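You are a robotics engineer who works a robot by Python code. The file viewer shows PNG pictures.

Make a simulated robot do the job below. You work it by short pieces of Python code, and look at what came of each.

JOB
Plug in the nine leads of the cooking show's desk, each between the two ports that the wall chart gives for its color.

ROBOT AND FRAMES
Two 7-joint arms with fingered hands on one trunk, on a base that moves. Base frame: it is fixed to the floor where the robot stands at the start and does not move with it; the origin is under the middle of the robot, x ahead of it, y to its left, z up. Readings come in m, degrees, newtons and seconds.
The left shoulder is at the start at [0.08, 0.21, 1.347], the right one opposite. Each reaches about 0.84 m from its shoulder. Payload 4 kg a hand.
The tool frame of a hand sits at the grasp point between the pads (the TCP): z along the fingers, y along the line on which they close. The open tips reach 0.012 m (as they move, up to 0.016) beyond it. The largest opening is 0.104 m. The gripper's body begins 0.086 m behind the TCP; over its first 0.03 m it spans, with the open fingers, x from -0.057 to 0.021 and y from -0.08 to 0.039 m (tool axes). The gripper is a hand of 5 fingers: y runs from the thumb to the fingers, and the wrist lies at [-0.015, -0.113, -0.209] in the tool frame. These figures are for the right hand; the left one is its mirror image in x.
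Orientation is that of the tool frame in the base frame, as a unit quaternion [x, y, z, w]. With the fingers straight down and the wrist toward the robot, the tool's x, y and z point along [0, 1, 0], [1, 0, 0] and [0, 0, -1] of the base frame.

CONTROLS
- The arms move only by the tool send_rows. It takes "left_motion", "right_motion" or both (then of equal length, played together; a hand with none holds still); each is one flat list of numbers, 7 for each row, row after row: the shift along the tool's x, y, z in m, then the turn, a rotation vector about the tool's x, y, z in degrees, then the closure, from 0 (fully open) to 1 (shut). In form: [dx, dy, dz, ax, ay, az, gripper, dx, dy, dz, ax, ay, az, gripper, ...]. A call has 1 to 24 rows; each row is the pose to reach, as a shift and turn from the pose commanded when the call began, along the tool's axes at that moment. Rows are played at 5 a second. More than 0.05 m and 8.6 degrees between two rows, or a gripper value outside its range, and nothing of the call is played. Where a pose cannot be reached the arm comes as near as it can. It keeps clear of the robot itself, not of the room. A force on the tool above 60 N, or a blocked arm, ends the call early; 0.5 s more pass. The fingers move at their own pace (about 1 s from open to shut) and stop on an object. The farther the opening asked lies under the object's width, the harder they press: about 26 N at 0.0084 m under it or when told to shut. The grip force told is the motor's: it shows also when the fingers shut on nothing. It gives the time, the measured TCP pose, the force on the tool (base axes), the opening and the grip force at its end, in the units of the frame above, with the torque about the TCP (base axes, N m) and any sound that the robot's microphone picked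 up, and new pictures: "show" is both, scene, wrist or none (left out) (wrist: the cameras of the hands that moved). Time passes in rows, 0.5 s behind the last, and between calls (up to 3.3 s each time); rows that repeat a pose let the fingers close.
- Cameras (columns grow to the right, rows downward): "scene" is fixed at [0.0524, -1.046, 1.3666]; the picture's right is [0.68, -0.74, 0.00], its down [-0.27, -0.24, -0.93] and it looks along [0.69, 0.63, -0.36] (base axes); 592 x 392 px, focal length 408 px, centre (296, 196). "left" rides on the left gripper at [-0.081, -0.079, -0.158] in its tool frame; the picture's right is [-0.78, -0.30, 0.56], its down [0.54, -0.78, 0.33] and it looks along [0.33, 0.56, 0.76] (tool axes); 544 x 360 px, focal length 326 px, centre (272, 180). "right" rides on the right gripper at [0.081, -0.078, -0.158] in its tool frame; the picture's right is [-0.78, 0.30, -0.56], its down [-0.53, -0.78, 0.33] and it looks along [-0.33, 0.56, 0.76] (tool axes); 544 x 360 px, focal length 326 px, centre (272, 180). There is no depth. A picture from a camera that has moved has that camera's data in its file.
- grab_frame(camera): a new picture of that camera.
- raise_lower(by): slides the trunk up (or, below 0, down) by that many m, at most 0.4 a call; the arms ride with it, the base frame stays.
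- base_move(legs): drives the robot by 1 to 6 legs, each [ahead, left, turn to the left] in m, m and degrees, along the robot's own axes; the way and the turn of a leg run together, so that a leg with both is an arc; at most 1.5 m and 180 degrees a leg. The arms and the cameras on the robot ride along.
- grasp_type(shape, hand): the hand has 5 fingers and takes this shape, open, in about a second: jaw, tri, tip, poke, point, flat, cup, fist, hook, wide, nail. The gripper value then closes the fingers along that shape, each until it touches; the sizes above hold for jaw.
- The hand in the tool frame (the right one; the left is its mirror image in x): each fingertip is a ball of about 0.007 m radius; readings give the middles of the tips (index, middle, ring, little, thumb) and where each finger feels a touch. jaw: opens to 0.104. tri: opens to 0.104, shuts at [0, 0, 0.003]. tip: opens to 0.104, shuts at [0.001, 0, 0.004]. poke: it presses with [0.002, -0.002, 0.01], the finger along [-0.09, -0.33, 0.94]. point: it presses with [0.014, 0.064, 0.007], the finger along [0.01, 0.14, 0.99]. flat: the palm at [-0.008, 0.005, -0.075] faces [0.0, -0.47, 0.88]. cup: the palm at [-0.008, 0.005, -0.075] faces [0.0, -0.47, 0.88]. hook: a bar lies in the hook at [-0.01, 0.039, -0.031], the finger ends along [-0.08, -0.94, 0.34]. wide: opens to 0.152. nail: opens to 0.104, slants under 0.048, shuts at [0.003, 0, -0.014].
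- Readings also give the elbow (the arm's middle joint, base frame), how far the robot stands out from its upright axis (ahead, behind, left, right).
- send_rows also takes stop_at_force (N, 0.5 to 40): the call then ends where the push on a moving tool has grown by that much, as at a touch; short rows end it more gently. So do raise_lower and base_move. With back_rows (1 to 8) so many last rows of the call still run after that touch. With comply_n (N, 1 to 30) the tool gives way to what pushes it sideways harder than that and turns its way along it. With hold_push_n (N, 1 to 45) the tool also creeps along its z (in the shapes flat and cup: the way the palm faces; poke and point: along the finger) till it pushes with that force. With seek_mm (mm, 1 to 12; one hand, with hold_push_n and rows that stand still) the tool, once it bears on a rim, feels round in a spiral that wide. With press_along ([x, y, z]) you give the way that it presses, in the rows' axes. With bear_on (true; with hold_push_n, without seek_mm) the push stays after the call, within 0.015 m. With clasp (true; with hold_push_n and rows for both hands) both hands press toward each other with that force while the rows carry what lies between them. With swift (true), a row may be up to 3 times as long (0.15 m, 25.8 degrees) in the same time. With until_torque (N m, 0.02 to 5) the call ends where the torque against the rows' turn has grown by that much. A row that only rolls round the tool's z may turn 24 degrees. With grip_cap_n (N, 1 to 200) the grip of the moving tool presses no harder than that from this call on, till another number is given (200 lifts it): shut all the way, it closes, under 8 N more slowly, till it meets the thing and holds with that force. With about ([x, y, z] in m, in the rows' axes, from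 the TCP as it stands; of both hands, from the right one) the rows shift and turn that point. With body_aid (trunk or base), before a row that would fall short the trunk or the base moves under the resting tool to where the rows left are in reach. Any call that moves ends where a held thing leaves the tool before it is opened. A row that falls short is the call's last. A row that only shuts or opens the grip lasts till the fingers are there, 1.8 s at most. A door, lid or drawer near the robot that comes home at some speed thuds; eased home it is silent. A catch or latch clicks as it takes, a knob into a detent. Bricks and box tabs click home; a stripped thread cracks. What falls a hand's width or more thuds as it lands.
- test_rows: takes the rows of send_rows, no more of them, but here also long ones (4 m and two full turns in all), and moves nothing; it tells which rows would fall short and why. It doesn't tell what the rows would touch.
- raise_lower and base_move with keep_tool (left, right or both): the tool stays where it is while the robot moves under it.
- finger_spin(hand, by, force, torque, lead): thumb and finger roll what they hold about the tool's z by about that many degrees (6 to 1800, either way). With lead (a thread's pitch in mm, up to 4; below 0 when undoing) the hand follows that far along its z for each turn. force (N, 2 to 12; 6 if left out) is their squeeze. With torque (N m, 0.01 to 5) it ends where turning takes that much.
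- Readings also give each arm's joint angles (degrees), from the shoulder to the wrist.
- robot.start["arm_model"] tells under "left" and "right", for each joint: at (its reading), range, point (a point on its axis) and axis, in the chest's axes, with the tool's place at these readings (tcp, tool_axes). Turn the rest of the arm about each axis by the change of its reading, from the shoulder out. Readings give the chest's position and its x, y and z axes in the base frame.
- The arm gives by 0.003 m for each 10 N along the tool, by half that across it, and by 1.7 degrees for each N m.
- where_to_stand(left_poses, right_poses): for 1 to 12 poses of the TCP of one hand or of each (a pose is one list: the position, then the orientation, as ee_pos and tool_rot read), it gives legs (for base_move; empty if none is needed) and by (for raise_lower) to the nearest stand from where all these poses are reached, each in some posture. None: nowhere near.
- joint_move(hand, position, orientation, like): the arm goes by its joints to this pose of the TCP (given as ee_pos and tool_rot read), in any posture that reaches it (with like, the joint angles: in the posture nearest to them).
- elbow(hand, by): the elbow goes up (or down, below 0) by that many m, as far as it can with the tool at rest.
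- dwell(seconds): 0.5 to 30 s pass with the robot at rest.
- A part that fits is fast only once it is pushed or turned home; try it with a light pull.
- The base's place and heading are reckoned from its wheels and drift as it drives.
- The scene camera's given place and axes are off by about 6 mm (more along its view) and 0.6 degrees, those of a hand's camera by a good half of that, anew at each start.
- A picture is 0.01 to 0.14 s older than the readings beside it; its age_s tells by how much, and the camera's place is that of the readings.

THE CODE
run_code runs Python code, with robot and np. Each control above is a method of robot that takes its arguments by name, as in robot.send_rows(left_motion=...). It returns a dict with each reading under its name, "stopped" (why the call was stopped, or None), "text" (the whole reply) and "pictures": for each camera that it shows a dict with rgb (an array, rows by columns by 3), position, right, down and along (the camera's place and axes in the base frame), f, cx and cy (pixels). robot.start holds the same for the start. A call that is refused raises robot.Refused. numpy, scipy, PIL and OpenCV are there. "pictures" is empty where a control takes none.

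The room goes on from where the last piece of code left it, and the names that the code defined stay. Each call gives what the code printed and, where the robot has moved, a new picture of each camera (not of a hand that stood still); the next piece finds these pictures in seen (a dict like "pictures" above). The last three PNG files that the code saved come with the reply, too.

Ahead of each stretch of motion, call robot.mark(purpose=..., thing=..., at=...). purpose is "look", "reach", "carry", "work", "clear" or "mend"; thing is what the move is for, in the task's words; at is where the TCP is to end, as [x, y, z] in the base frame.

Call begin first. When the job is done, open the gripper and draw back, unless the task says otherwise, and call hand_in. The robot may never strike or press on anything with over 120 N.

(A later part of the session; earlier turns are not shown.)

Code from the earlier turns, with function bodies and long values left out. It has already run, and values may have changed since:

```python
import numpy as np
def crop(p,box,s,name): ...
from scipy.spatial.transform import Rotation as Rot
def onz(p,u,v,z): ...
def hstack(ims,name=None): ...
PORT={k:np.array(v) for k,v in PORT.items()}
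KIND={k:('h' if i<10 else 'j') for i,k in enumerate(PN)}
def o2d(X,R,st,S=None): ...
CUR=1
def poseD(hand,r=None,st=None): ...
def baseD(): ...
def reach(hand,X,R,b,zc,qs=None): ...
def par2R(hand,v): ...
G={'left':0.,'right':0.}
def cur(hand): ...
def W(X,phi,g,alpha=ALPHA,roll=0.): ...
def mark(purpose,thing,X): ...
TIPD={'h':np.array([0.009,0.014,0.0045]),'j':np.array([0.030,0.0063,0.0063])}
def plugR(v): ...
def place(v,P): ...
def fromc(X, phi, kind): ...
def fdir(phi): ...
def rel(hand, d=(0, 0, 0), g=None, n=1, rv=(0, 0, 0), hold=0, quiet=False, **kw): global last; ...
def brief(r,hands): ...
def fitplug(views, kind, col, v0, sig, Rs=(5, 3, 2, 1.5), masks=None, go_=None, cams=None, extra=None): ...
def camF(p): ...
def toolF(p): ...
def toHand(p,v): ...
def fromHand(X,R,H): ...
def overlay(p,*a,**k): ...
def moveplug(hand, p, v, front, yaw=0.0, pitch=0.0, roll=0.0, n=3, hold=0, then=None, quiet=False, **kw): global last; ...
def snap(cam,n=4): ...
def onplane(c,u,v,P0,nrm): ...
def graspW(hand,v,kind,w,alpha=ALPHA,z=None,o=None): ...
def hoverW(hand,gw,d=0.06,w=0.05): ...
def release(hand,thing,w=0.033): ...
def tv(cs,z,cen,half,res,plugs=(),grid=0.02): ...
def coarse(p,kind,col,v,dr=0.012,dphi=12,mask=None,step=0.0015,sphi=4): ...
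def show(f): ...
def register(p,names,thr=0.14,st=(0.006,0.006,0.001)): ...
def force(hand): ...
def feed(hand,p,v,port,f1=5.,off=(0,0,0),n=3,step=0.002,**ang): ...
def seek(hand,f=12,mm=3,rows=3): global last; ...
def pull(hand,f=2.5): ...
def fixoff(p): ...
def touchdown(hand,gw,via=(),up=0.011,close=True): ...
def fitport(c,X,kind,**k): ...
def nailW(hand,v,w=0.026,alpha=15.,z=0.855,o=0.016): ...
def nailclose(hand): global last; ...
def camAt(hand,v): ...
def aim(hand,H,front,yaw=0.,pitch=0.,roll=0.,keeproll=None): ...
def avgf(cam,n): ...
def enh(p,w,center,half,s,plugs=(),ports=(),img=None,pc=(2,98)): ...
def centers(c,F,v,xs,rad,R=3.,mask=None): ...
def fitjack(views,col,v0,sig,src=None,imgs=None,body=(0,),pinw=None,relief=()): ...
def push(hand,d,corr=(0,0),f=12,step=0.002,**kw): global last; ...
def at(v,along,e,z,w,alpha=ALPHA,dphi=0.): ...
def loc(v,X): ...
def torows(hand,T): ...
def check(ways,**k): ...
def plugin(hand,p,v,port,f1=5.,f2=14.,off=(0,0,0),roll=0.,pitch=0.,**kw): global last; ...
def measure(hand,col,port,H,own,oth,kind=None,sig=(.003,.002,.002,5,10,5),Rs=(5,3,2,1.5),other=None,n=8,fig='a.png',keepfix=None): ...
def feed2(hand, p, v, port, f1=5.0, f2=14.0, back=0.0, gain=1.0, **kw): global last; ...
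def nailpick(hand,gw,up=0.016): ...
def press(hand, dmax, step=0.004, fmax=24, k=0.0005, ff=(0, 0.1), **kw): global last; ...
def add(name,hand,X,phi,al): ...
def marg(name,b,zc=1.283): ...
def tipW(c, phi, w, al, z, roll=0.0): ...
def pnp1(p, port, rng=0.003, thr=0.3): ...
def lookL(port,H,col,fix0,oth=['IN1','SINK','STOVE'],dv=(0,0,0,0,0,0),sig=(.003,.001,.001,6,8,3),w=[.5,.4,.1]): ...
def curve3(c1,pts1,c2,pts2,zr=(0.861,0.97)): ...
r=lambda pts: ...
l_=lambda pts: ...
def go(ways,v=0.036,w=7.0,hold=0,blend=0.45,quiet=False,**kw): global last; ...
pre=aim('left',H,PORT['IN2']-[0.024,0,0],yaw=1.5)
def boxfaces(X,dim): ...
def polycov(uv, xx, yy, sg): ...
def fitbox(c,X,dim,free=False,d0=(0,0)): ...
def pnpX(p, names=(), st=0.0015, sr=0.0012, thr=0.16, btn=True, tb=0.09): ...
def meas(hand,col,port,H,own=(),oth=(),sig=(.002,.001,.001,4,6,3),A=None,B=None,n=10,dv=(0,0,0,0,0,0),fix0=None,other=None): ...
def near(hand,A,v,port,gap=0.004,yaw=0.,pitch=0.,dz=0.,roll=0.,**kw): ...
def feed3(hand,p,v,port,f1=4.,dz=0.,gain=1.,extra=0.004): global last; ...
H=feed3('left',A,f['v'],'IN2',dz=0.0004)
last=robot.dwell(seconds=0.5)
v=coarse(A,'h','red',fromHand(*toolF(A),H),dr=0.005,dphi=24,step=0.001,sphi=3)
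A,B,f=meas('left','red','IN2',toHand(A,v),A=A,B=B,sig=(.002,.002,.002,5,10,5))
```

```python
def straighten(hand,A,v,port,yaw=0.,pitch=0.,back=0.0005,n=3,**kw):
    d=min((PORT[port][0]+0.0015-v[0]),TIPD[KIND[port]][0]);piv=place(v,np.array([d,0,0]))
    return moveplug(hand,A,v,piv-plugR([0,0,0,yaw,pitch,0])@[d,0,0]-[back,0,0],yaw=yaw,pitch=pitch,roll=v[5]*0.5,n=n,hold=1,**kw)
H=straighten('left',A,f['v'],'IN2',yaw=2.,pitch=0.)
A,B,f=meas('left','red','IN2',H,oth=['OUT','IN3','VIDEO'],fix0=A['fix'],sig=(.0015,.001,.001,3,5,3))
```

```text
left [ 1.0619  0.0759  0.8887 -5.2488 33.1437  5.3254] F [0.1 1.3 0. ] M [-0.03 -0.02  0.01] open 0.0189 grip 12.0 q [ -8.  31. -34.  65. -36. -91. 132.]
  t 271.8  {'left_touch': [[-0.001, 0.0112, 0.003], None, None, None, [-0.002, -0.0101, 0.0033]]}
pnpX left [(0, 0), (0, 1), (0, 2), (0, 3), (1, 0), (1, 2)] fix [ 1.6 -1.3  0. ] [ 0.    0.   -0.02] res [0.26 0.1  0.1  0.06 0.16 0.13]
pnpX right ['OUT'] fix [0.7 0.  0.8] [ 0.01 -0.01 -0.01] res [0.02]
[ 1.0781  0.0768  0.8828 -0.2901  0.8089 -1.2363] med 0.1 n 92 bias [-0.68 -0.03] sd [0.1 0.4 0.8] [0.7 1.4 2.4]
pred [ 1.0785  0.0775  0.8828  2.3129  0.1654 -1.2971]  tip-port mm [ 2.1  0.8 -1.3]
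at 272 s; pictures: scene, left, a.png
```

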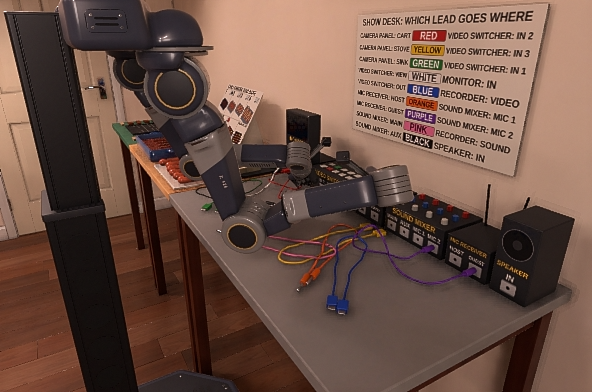

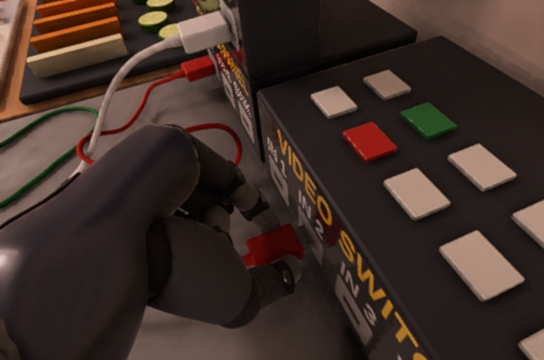

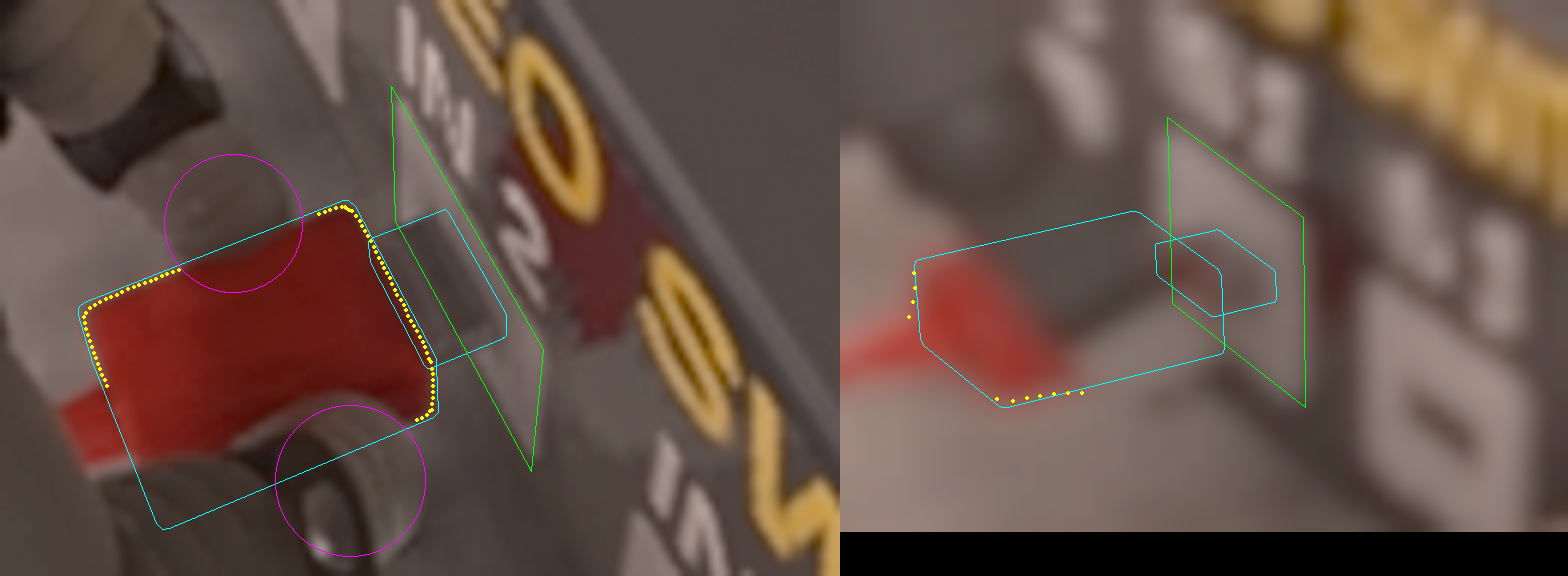

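```python
def push2(hand,d,corr=(0,0),slope=(0,0.08),f=13,step=0.002,**kw):
    global last
    X,R=poseD(hand);pts=[(a,corr[0]+slope[0]*a,corr[1]+slope[1]*a) for a in np.linspace(0,d,int(np.ceil(d/step))+1)[1:]]
    last=robot.send_rows(**{hand+'_motion':[float(a) for q in pts for a in [*(R.T@q),0,0,0,G[hand]]]},stop_at_force=f,**kw);brief(last,[hand])
    print('   went',np.round((poseD(hand)[0]-X)*1e3,1));return last.get('heard')
hd=push2('left',0.018,(0.0003,0.0003),f=14);print(hd)
```

```text
left [ 1.0666  0.078   0.889  -5.0876 32.8189  4.9655] F [-5.8  2.4  0.7] M [-0.08  0.05  0.02] open 0.0178 grip 26.5 q [ -8.  32. -34.  64. -35. -91. 132.]
  t 273.9 stopped in row 8 (left hand): the force on the tool changed by as much as was asked; the commanded pose now lies on the row's line, as far along as the tool got {'left_touch': [[-0.0011, 0.0121, 0.0028], None, None, None, [-0.0002, -0.0093, 0.0022]]}
   went [4.7 2.1 0.3]
None
at 274 s; pictures: scene, left
```

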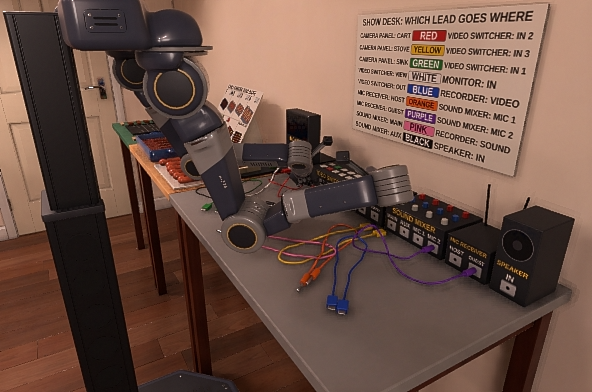

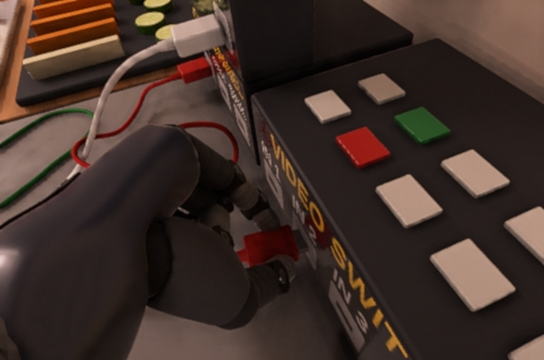

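```python
H=toHand(A,f['v'])
A,B,f=meas('left','red','IN2',H,oth=['OUT','IN3','VIDEO'],fix0=A['fix'],sig=(.002,.001,.001,5,6,3),dv=(-0.002,0,0,-5,0,0))
```

```text
pnpX left [(0, 0), (0, 2), (0, 3), (1, 0), (1, 2)] fix [ 1.6 -1.9  0.4] [-0.02  0.    0.03] res [0.05 0.09 0.17 0.36 0.07]
pnpX right ['OUT'] fix [ 0.8 -0.   0.7] [ 0.01 -0.01 -0.01] res [0.02]
[ 1.08    0.0769  0.8833 -8.4539 -0.5659 -2.0048] med 0.13 n 87 bias [-0.34  0.05] sd [0.2 0.4 0.8] [0.7 1.8 2.6]
pred [ 1.0804  0.0778  0.8838 -5.3596  0.5199 -1.4803]  tip-port mm [ 3.9 -0.4 -1. ]
at 274 s; pictures: a.png
```

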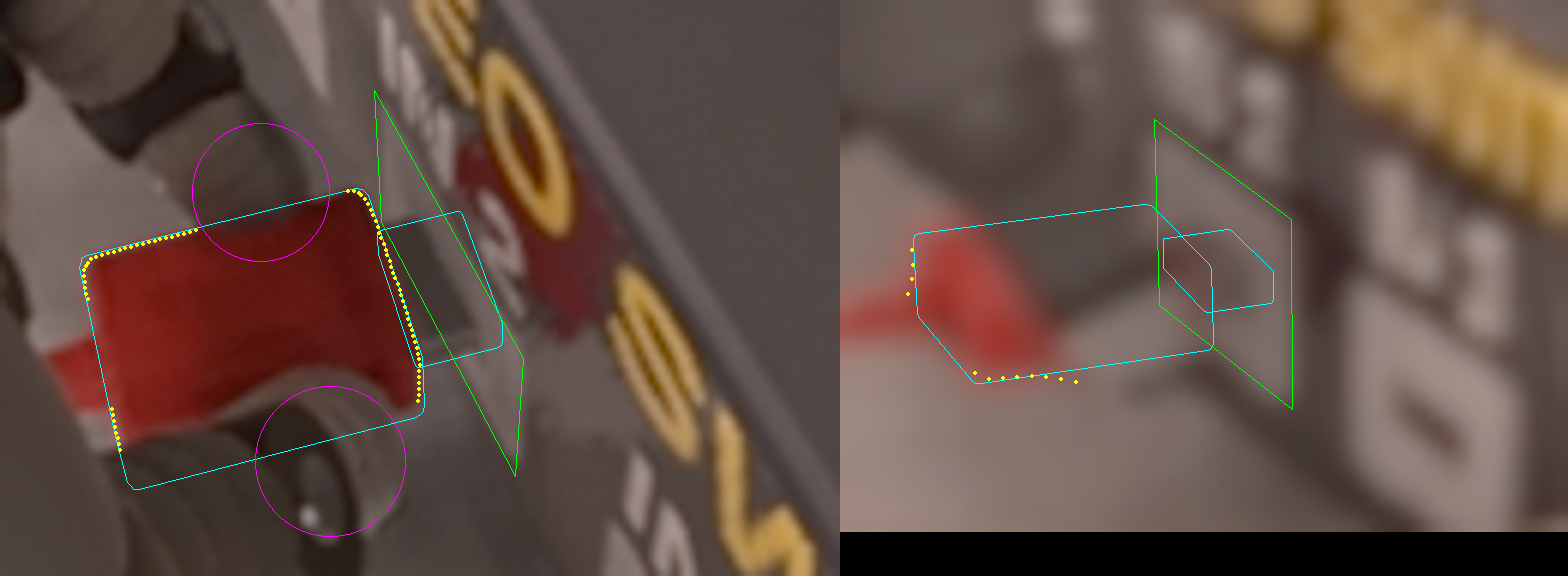

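```python
H=straighten('left',A,f['v'],'IN2',yaw=3.,pitch=0.,back=-0.001,n=4)
print(last.get('heard'))
hd=last.get('heard') or push2('left',0.014,(0,0.0003),f=12);print(hd)
```

```text
left [ 1.0661  0.074   0.8901  6.034  33.8264  6.0797] F [-7.2  3.1  0.6] M [-0.07  0.01 -0.06] open 0.0177 grip 26.6 q [-15.  39. -30.  52. -34. -98. 142.]
  t 275.1  {'left_touch': [[-0.0013, 0.0133, 0.0035], None, None, None, [0.0002, -0.0094, 0.0019]]}
None
left [ 1.068   0.0729  0.8894  6.3093 33.4322  6.1887] F [-6.1  1.2  0.8] M [-0.11 -0.01  0.08] open 0.0182 grip 26.1 q [-16.  40. -30.  51. -34. -98. 143.]
  t 276.7 stopped in row 5 (left hand): the force on the tool changed by as much as was asked; the commanded pose now lies on the row's line, as far along as the tool got {'left_touch': [[-0.0013, 0.0132, 0.0027], None, None, None, [0.0007, -0.0076, 0.0018]]}
   went [ 1.9 -1.1 -0.7]
None
at 277 s; pictures: scene, left
```

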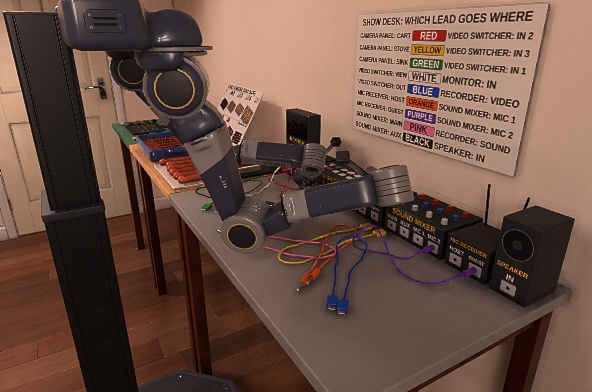

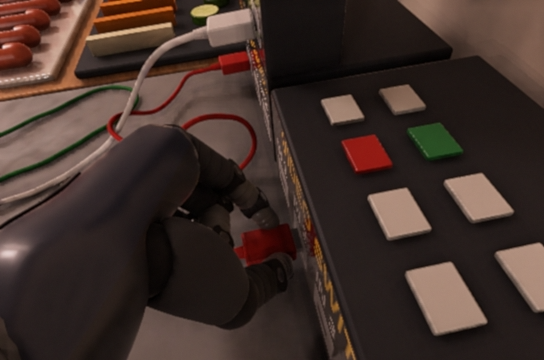

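```python
A,B,f=meas('left','red','IN2',H,oth=['OUT','IN3','VIDEO'],fix0=A['fix'],sig=(.002,.001,.001,5,6,4),dv=(-0.001,0,0,-2,0,0))
hstack([enh(A,[.5,.4,.1],PORT['IN2']-[0.014,0,0],(45,40),9),overlay(B,[],center=PORT['IN2']-[0.014,0,0],half=(24,20),s=18,gamma=0.55)],'b.png');print(toHand(A,f['v'])[0])
```

```text
pnpX left [(0, 0), (0, 2), (0, 3), (1, 2)] fix [ 3.4 -1.8 -0.3] [-0.01 -0.01  0.  ] res [0.06 0.05 0.04 0.  ]
pnpX right ['OUT'] fix [ 0.9 -0.1  0.7] [ 0.01 -0.01 -0.01] res [0.03]
[ 1.081   0.076   0.8834  1.6489 -1.5571 -0.8704] med 0.08 n 95 bias [-0.35 -0.12] sd [0.1 0.4 0.6] [0.7 1.5 3. ]
pred [ 1.081   0.075   0.8832  0.9952  0.014  -0.787 ]  tip-port mm [ 5.   0.3 -1. ]
[-0.0071  0.0025  0.0111]
at 277 s; pictures: a.png, b.png
```

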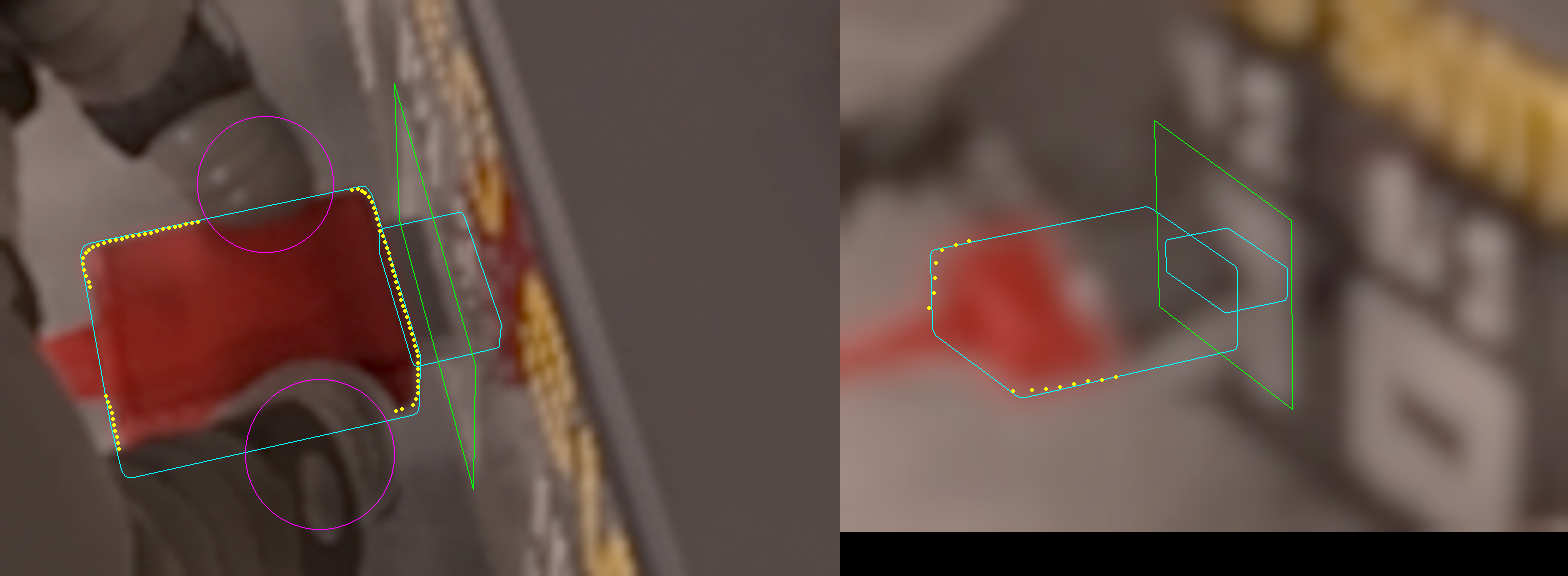

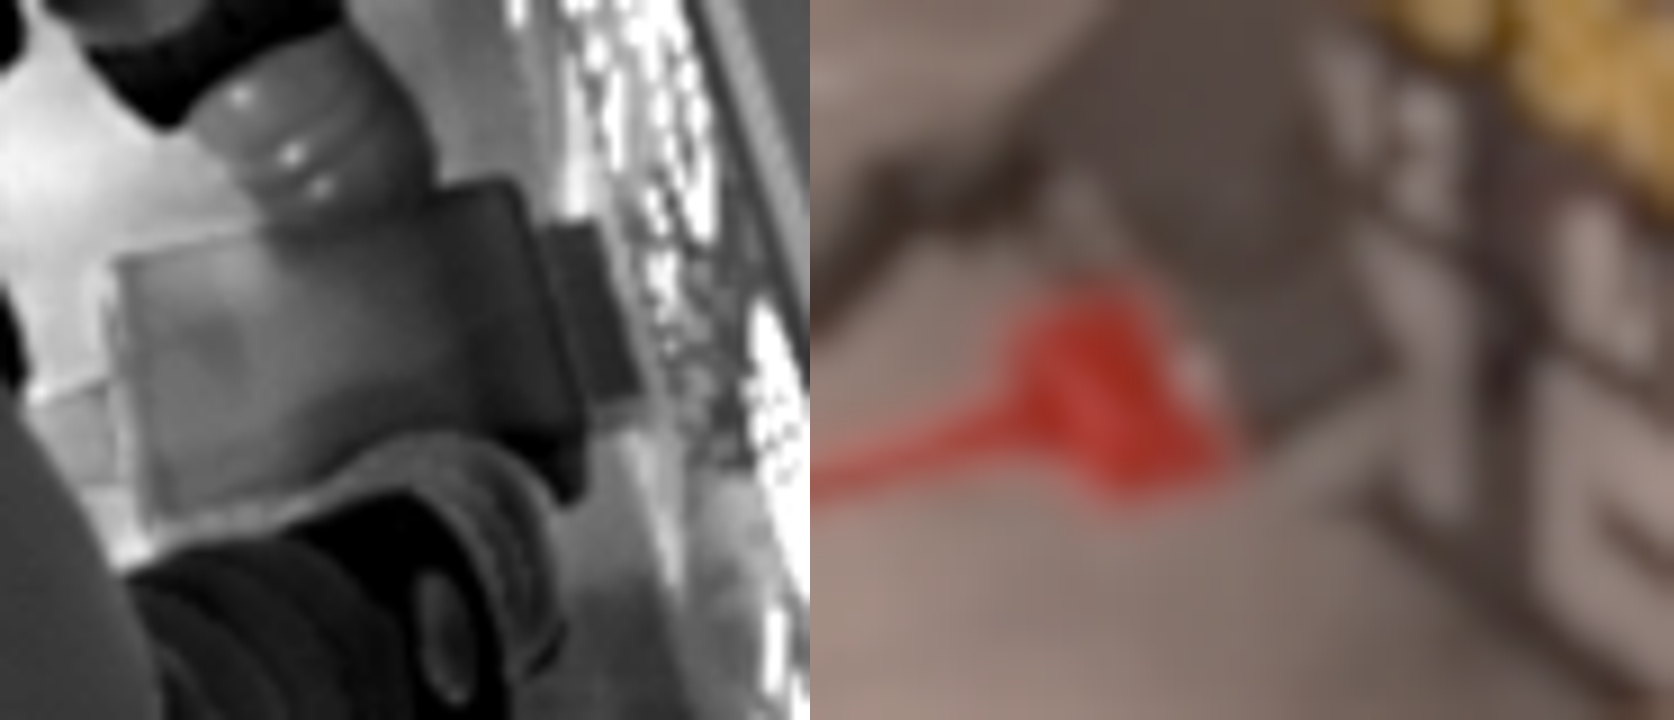

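```python
hd=press('left',0.016,step=0.004,fmax=20,k=0.0003,ff=(0,0));print(hd)
```

```text
s 4 corr [0.3 0.2] went [1.5 1.4 0.7] F [-12.    0.5   1.2] M [-0.14  0.08  0.07] 0.0181 None None
  s 8 corr [0.1 0.4] went [1.6 0.3 1.1] F [-16.3  -0.1   1.4] M [-0.11  0.02  0.17] 0.0181 None None
  s 12 corr [-0.   0.4] went [5.8 0.1 0.5] F [-16.3   1.1   3.2] M [-0.12  0.01  0.16] 0.0184 None None
  s 16 corr [0.3 1. ] went [7.  0.6 1.3] F [-19.4  -0.6   0.7] M [-0.14  0.08  0.14] 0.0183 None None
None
at 279 s; pictures: scene, left
```

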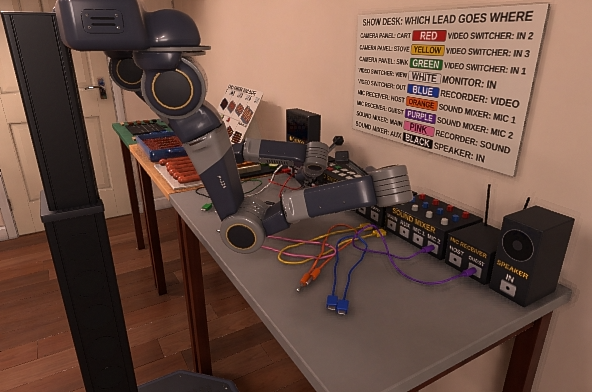

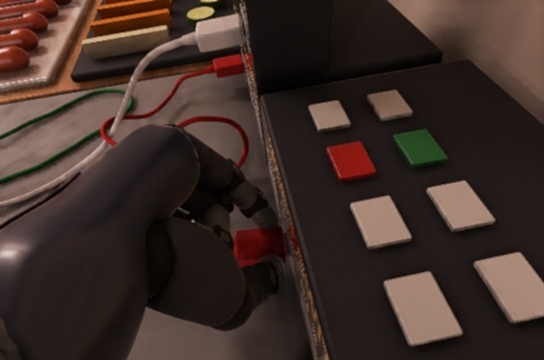

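```python
H=toHand(A,f['v'])
A,B,f=meas('left','red','IN2',H,oth=['OUT','IN3','VIDEO'],fix0=A['fix'],sig=(.003,.001,.001,6,6,4),dv=(-0.005,0,0,-5,0,0))
hstack([enh(A,[.5,.4,.1],PORT['IN2']-[0.014,0,0],(45,40),9),overlay(B,[],center=PORT['IN2']-[0.014,0,0],half=(24,20),s=18,gamma=0.55)],'b.png');print(toHand(A,f['v'])[0],last['left_touch'],last['left_fingertips'])
```

```text
pnpX left [(0, 0), (0, 2), (1, 2)] fix [ 2.2 -1.2  0.9] [-0.   -0.01  0.  ] res [0.09 0.07 0.05]
pnpX right ['OUT'] fix [ 0.3 -0.3 -0. ] [-0.   -0.   -0.01] res [0.01]
[ 1.0831  0.0766  0.8842 -3.7044 -4.5327 -2.6081] med 0.11 n 93 bias [-0.43  0.27] sd [0.2 0.4 0.5] [0.8 2.1 3.1]
pred [ 1.0835  0.0769  0.8854 -3.09   -2.0639 -0.9285]  tip-port mm [ 7.1 -0.  -0.7]
[-0.0019  0.0026  0.0092] [[0.0003, 0.0137, 0.0026], None, None, None, [0.006, -0.0063, 0.0003]] [[0.0006, 0.0174, 0.0039], [0.0086, -0.0017, -0.0591], [0.0264, -0.0042, -0.0664], [0.0368, -0.0049, -0.0708], [0.0058, -0.0115, -0.0006]]
at 279 s; pictures: a.png, b.png
```

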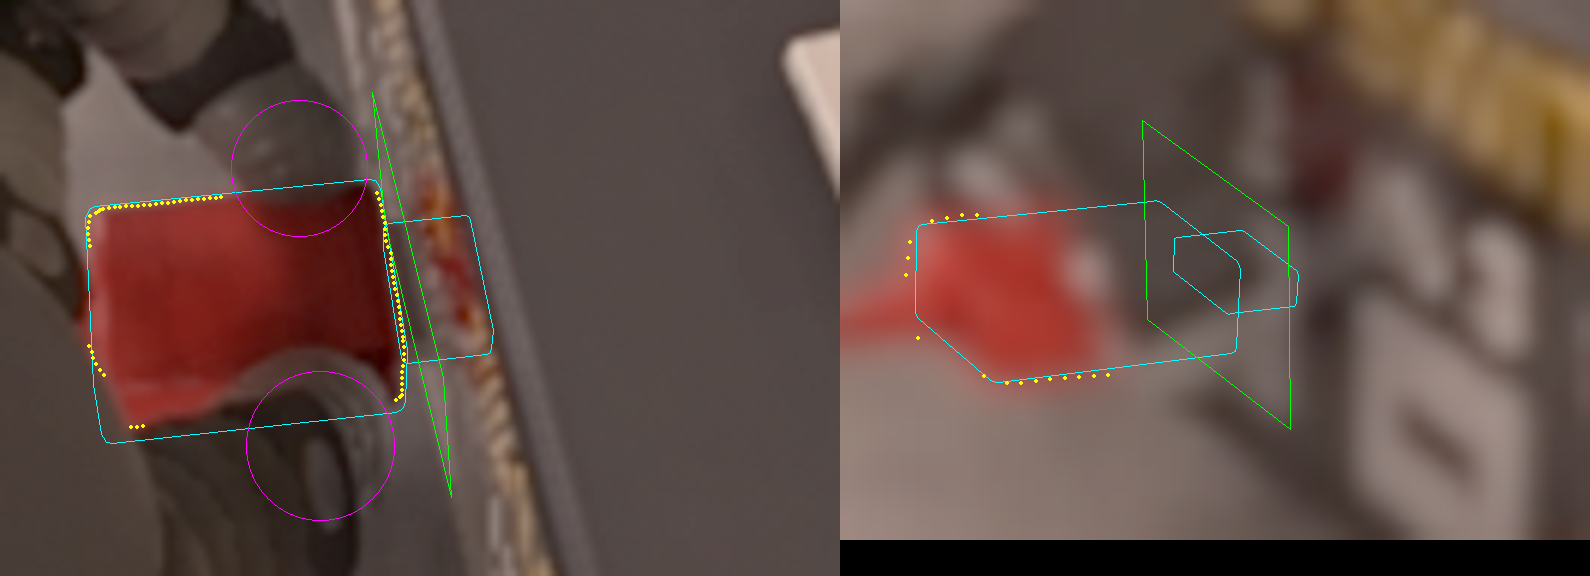

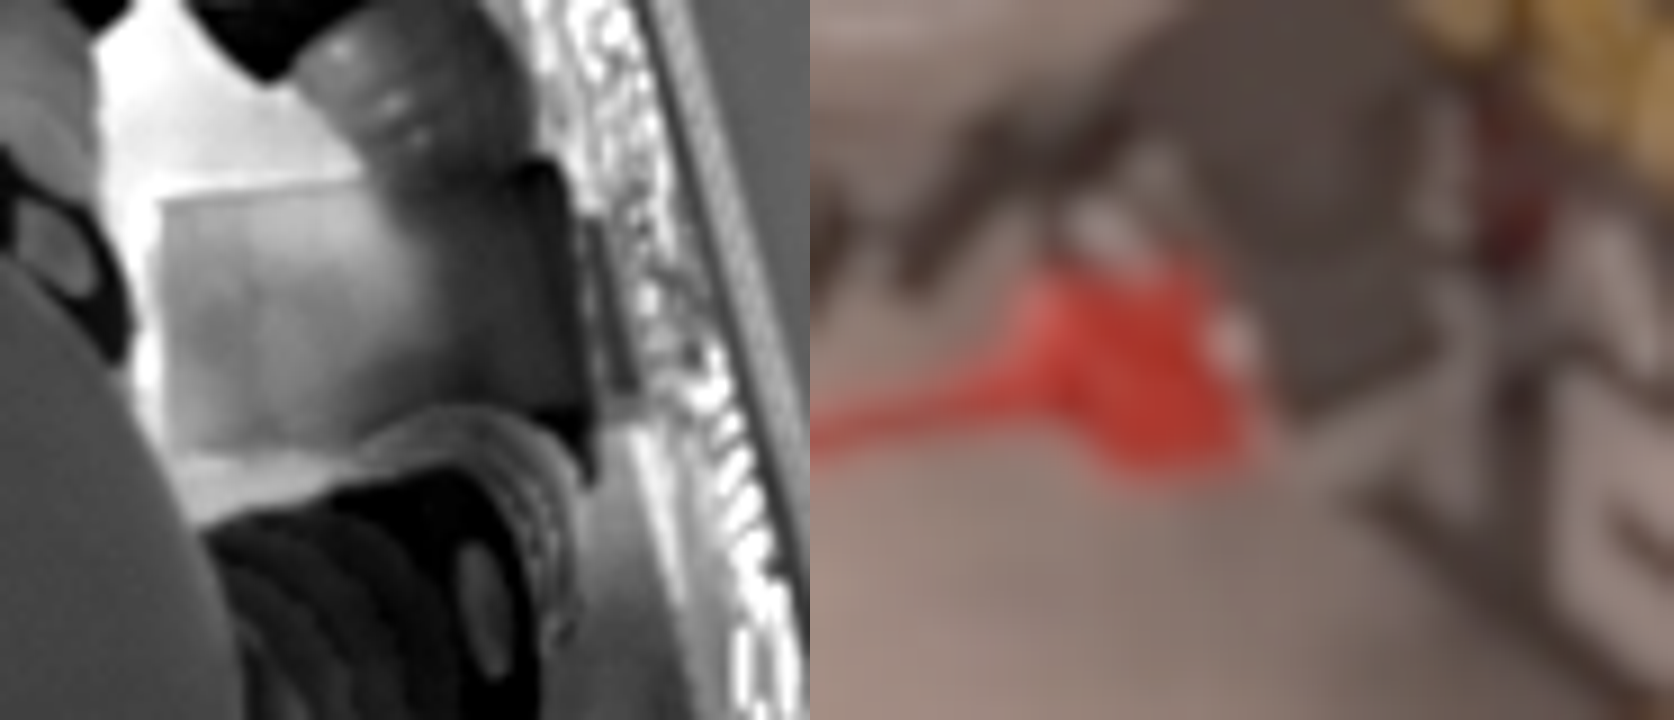

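```python
def turn(hand,piv,rv,d=(0,0,0),n=2,hold=1,X=None,quiet=False):
    # turn the tool by rv (desk axes, degrees) about the point piv, and shift by d
    global last
    X0,R=poseD(hand);X=X0 if X is None else X;rows=[]
    for k in list(range(1,n+1))+[n]*hold:
        Q=Rot.from_rotvec(np.radians(rv)*k/n).as_matrix();rows+=[*(R.T@(piv+Q@(X-piv)+np.array(d)*k/n-X)),*(R.T@np.array(rv,float)*k/n),G[hand]]
    last=robot.send_rows(**{hand+'_motion':[float(a) for a in rows]})
    if not quiet: brief(last,[hand])
turn('left',PORT['IN2'],(-5.5,-1.5,1.5),(-0.003,0,0),n=3,X=toolF(A)[0])
```

```text
left [ 1.0763  0.0736  0.8926  8.0212 34.1245  0.6863] F [-13.9   1.    2.2] M [-0.02  0.08  0.13] open 0.0184 grip 25.8 q [-15.  40. -28.  53. -32. -96. 144.]
  t 279.8  {'left_touch': [[0.0, 0.0139, 0.0031], None, None, None, [0.0058, -0.0054, 0.0016]]}
at 280 s; pictures: scene, left
```

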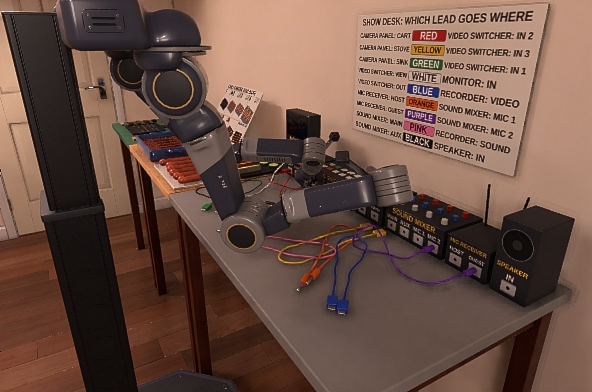

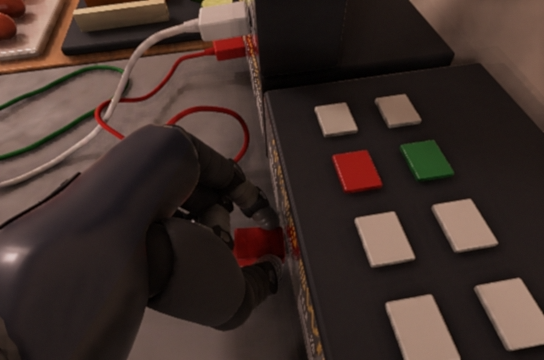

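```python
hd=press('left',0.006,step=0.003,fmax=19,k=0.0003,ff=(0,0));print(hd,last['left_touch'])
```

```text
s 3 corr [0.2 0.7] went [ 1.   1.8 -0.7] F [-18.3   0.5   0.2] M [-0.03  0.11  0.15] 0.0183 snap None
snap [[0.0, 0.0138, 0.0032], None, None, None, [0.007, -0.0067, 0.0009]]
at 280 s; pictures: scene
```

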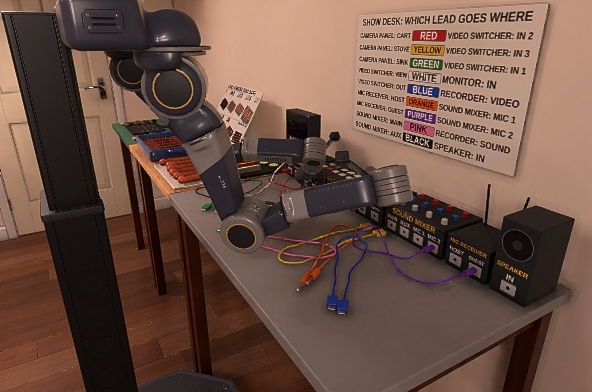

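```python
def pull(hand,f=2.5):
    F=-force(hand)[0];n0=poseD(hand)[0][0]
    rel(hand,(-min(0.019,0.00072*(max(F,0)+5)),0,0),n=6,quiet=True,stop_at_force=f)
    m=force(hand);print('pull from',round(-F,1),'to',np.round(m,1),'moved mm',round((poseD(hand)[0][0]-n0)*1e3,1),'stopped' if last['stopped'] else 'not stopped',last.get('heard'))
    return (bool(last['stopped']) or m[0]>1.8) and not last.get('heard')
ok=pull('left');print(ok)
if ok:
    release('left','red lead plug in IN 2',0.033);brief(last,['left'])
```

```text
pull from -18.3 to [ 0.2  1.3 -0.9] moved mm -4.2 stopped None
True
left [ 1.0731  0.074   0.893   7.408  34.7377  0.6885] F [-2.4  0.1 -0.1] M [ 0.03  0.01 -0.08] open 0.0325 grip 0.0 q [-14.  38. -28.  55. -33. -96. 144.]
  t 283.5  {'left_mean force': [-0.03, 0.74, -0.25], 'left_touch': [None, None, None, None, [-0.0021, -0.0275, 0.0117]], 'right_mean force': [0.02, -0.07, -0.16]}
at 283 s; pictures: scene, left
```

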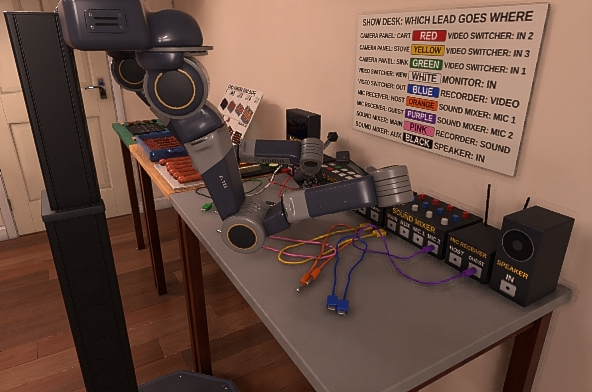

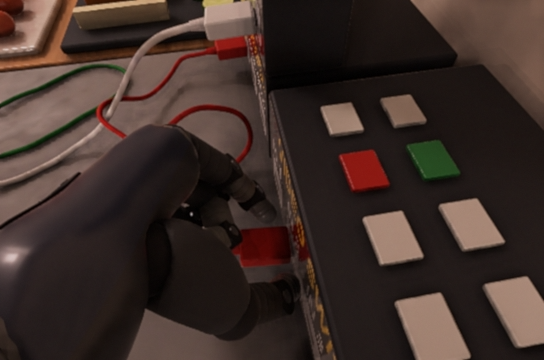

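```python
c0=cur('left');g=G['left']
hv=hoverW('left',W([0.735,0.125,0.873],-145,g,30),0.085,0.033);hv[6]=g;print(hv)
w1=c0+[-0.012,0,0.012,0,0,0,0];w2=c0+[-0.05,0,0.06,-12,0,0,0];w3=W([0.85,0.13,0.985],-75,g,30)
ways={'left':[w1,w2,w3,hv]}
print(check(ways))
for X in ([0.74,0.108],[0.71,0.148]):
  for al in (25,32): print(check({'left':[w1,w2,w3,hv,W([X[0],X[1],0.873],-145,g,al)]}))
```

```text
[   0.7186    0.1551    0.9508 -145.       30.        0.        0.6827]
25 rows: ['every row is in reach']
True
26 rows: ['every row is in reach']
True
26 rows: ['every row is in reach']
True
26 rows: ['every row is in reach']
True
26 rows: ['every row is in reach']
True
at 283 s; pictures: scene
```

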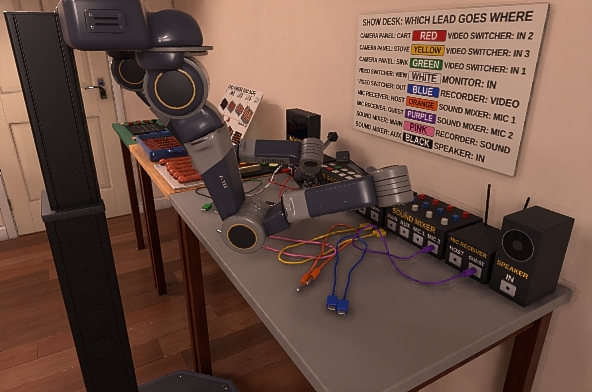

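```python
print(reach('left',hv[:3],par2R('left',hv),baseD(),1.283)[1:])
mark('reach','green lead, first plug',W([0.74,0.108,0.873],0,0))
go(ways,hold=1);print(o2d(last['left_elbow'],None,CUR)[0])
L56=snap('left',8);R56=snap('right',8);pnpX(R56,['OUT','IN3','IN1','SINK','STOVE'],btn=False);pnpX(L56,['OUT','IN3','IN1','VIDEO','SOUND','MAIN'],btn=False)
crop(L56,(0,0,544,360),2.5,'a.png');crop(R56,(0,40,300,260),4.5,'b.png')
```

```text
(np.float64(0.13103483879669034), np.float64(0.0), array([0.5465, 0.162 , 0.9825]))
left [   0.7207    0.1542    0.9518 -145.0967   29.8543    0.4271] F [ 0.  -0.5 -0.1] M [0.   0.02 0.02] open 0.0307 grip 0.0 q [-68. -42.  78. 113.  88. -93. -37.]
  t 292.0  
[0.4576 0.3424 1.0609]
pnpX right ['OUT', 'IN1', 'SINK'] fix [-0.1  0.1  1.1] [ 0.03 -0.01  0.  ] res [0.04 0.06 0.02]
pnpX left ['IN3', 'VIDEO', 'SOUND'] fix [-0.5  0.6 -1. ] [ 0.03  0.02 -0.01] res [0.02 0.04 0.09]
at 292 s; pictures: scene, left, a.png, b.png
```

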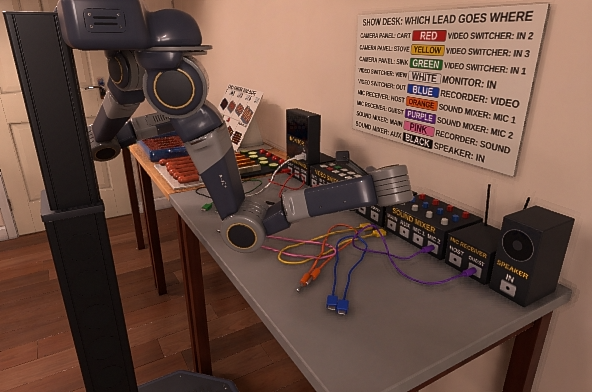

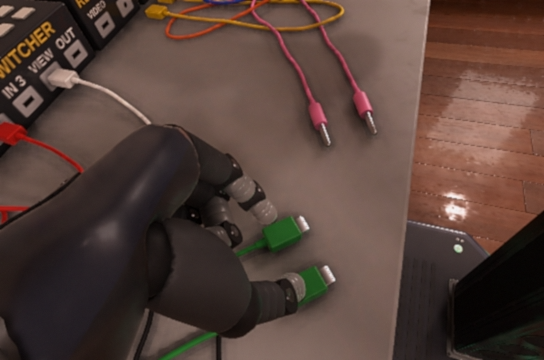

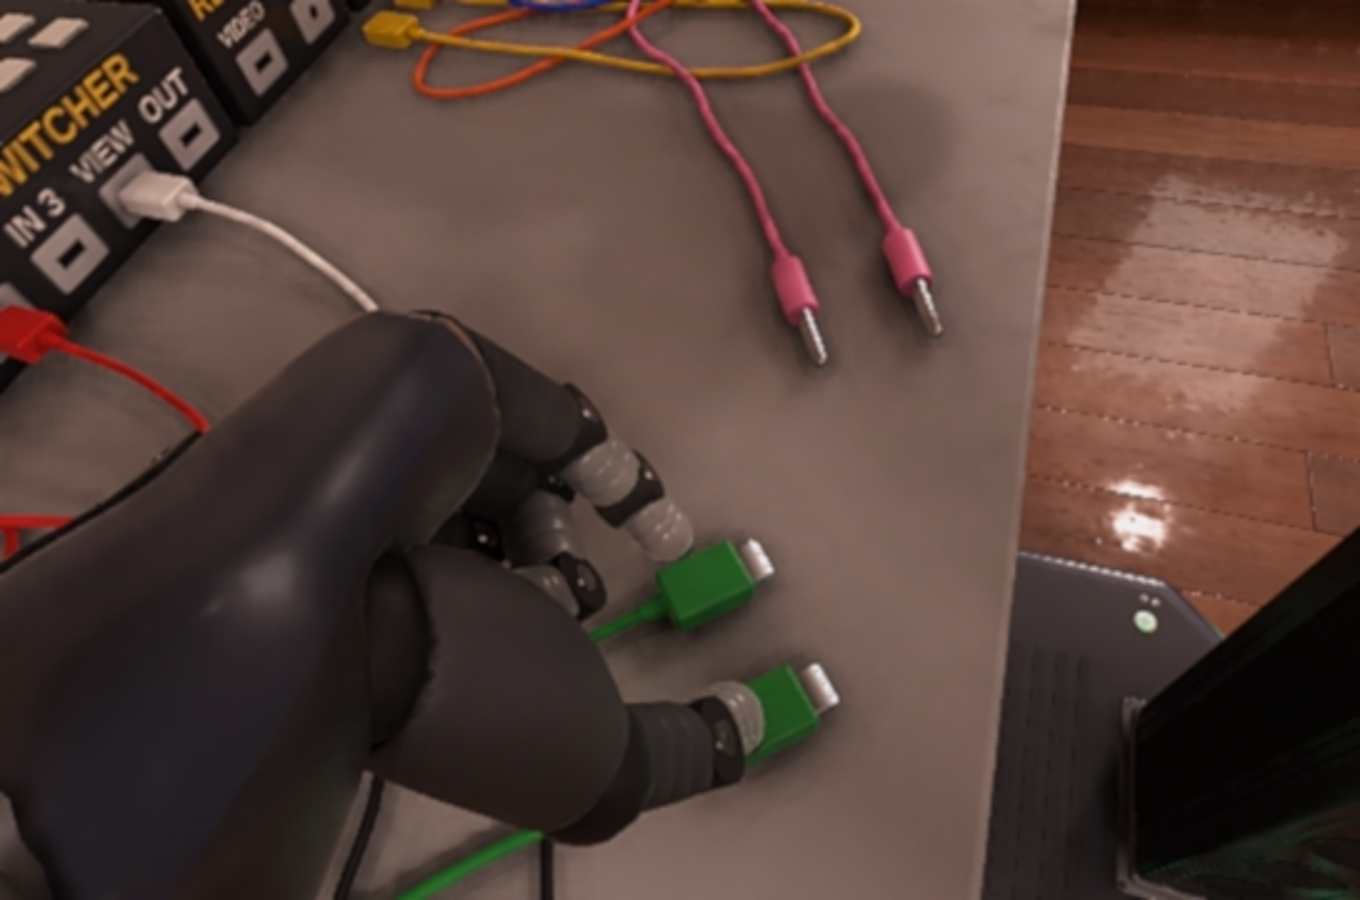

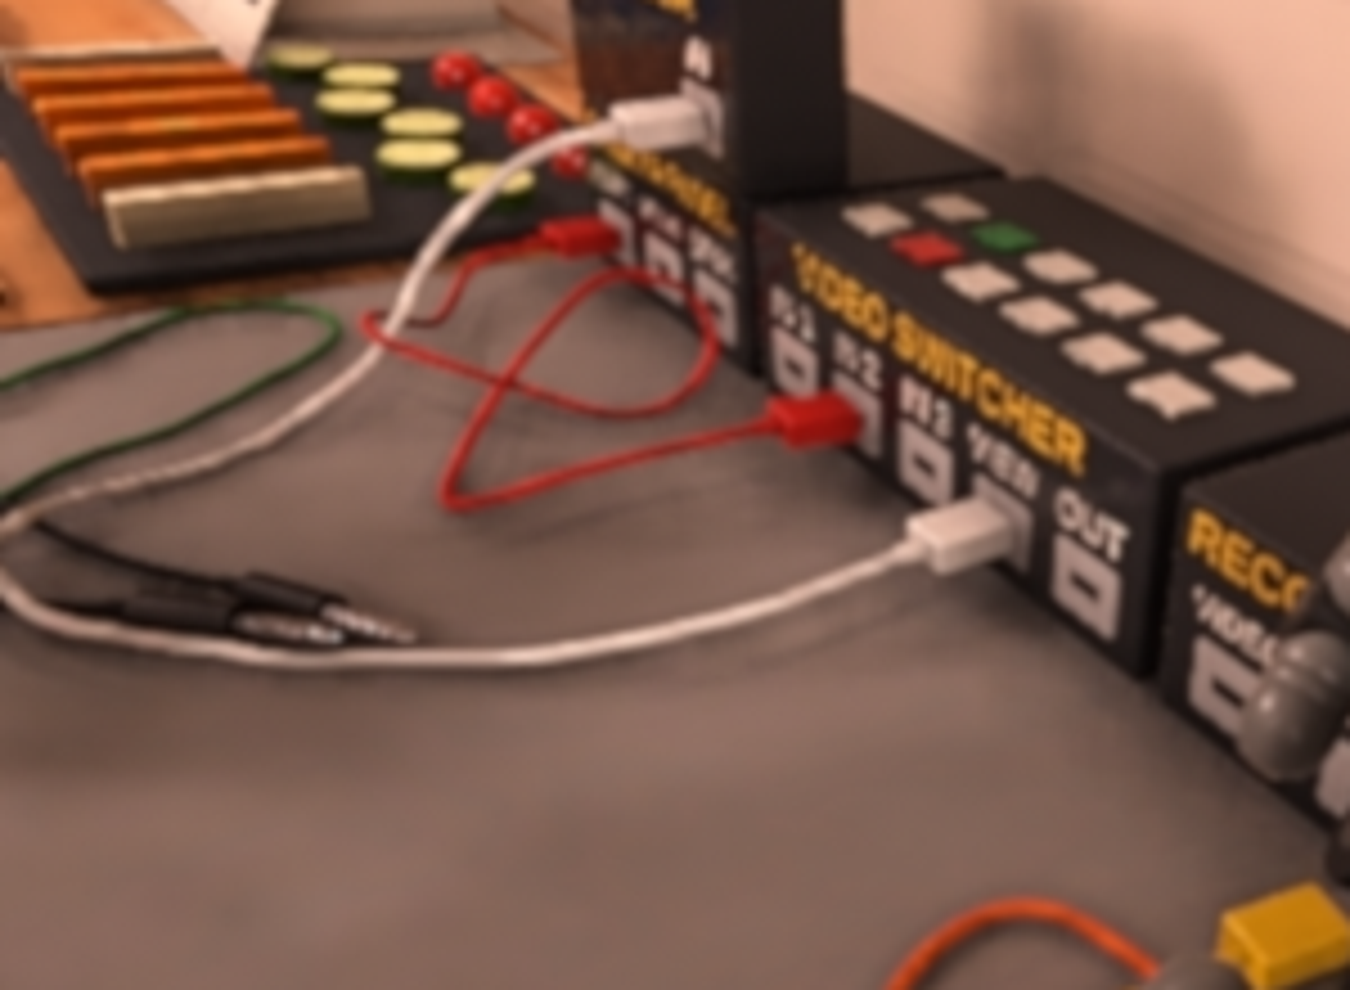

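```python
cL=camF(L56);X=onz(cL,283,233,0.869);X2=onz(cL,309,286,0.869);print(X,X2)
vg=coarse(L56,'h','green',fromc([X[0],X[1],0.8666],-145,'h'),dr=0.006,dphi=16)
fg=fitplug([L56],'h','green',vg,[.002,.002,.0002,4,.5,.5]);show(fg);vg=fg['v']
vg1=coarse(L56,'h','green',fromc([X2[0],X2[1],0.8666],-145,'h'),dr=0.006,dphi=16);fg1=fitplug([L56],'h','green',vg1,[.002,.002,.0002,4,.5,.5]);show(fg1);vg1=fg1['v']
overlay(L56,[('h',vg),('h',vg1)],center=(vg[:3]+vg1[:3])/2,half=(80,60),s=6).save('a.png')
gw=tipW(vg[:3]-0.018*fdir(vg[3])-fixoff(L56),vg[3],0.031,32,0.8728);gw[6]=G['left']
pre=W(PORT['SINK']-[0.045,0,-0.006],3,1,35)
check({'left':[gw,gw+[0,0,0.08,0,0,0,0],W([0.80,0.12,1.02],-90,1,32),W([0.92,0.13,0.98],-15,1,32),pre]})
```

```text
[0.736  0.1096 0.869 ] [0.7035 0.1477 0.869 ]
[   0.7256    0.0997    0.8666 -138.1141    0.0205   -0.0086] med 0.13 n 97 bias [-0.49] sd [0.1 0.2 0.2] [0.7 0.5 0.5]
[   0.6953    0.1383    0.8666 -137.3121   -0.0347    0.0173] med 0.09 n 74 bias [-0.39] sd [0.2 0.2 0.2] [1.  0.5 0.5]
27 rows: ['every row is in reach']
at 292 s; pictures: scene, a.png
```

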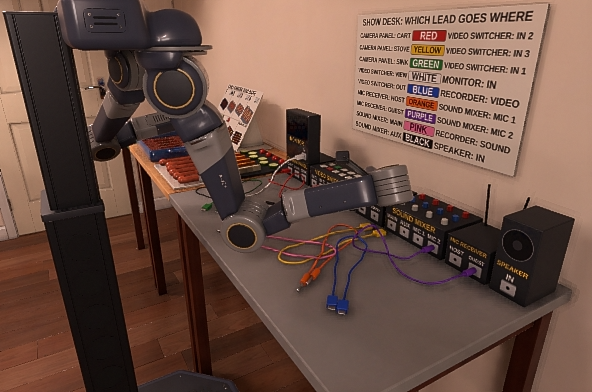

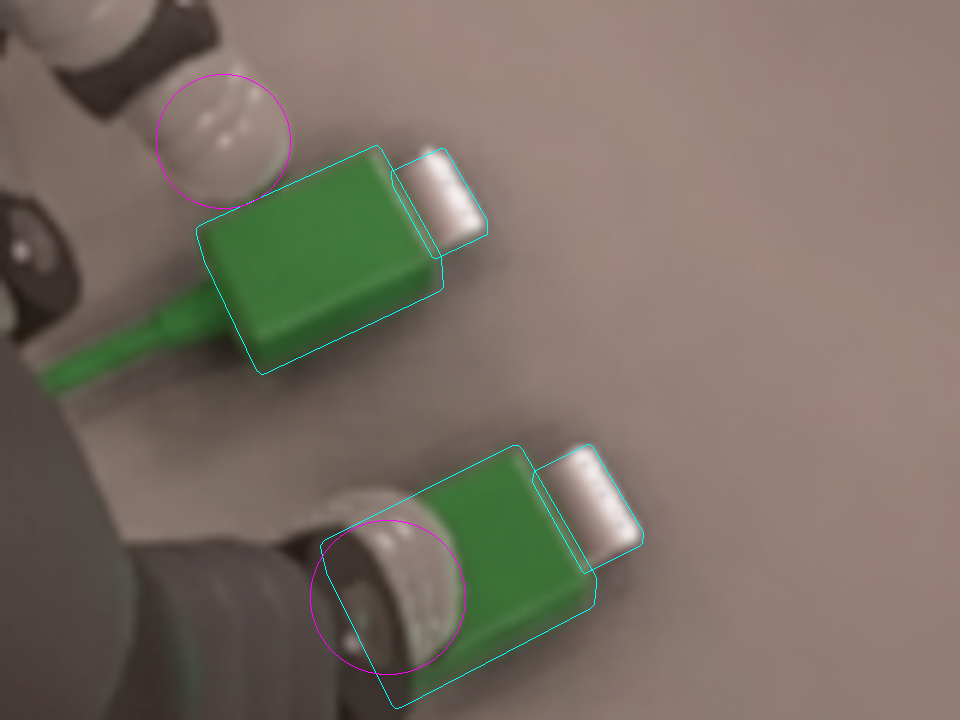

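```python
gw=tipW(vg[:3]-0.018*fdir(vg[3])-fixoff(L56),vg[3],0.031,35,0.8728);gw[6]=G['left']
ok=touchdown('left',gw,up=0.014);print(ok)
L57=snap('left',6)
v=vg.copy();v[:3]-=fixoff(L56)
f57=fitplug([L57],'h','green',v,[.002,.002,.0005,5,2,.5]);show(f57);H=toHand(L57,f57['v']);print(H[0])
overlay(L57,[('h',f57['v'])],center=v[:3],half=(66,50),s=6).save('a.png')
```

```text
down [ 0.0025 -0.0018 -0.0012  0.2309 -0.0831  0.059 ] F [ 0.  -0.1  0.8] stopped
left [   0.741     0.1113    0.873  -137.8832   34.9169    0.059 ] F [-0.7 -0.4  0.2] M [ 0.03 -0.02 -0.01] open 0.0156 grip 18.6 q [-66. -34.  65. 102.  79. -81. -38.]
  t 296.4  {'left_touch': [[0.0002, 0.0099, 0.004], None, None, None, [-0.0001, -0.0118, 0.0028]]}
  tips [0.0002, 0.0143, 0.004] [0.0, -0.0188, 0.0032]
True
[   0.727     0.1       0.867  -137.2376   -2.0349    0.0191] med 0.17 n 89 bias [-0.46] sd [0.1 0.2 0.5] [0.6 1.4 0.5]
[-0.0123 -0.001   0.0151]
at 297 s; pictures: scene, left, a.png
```

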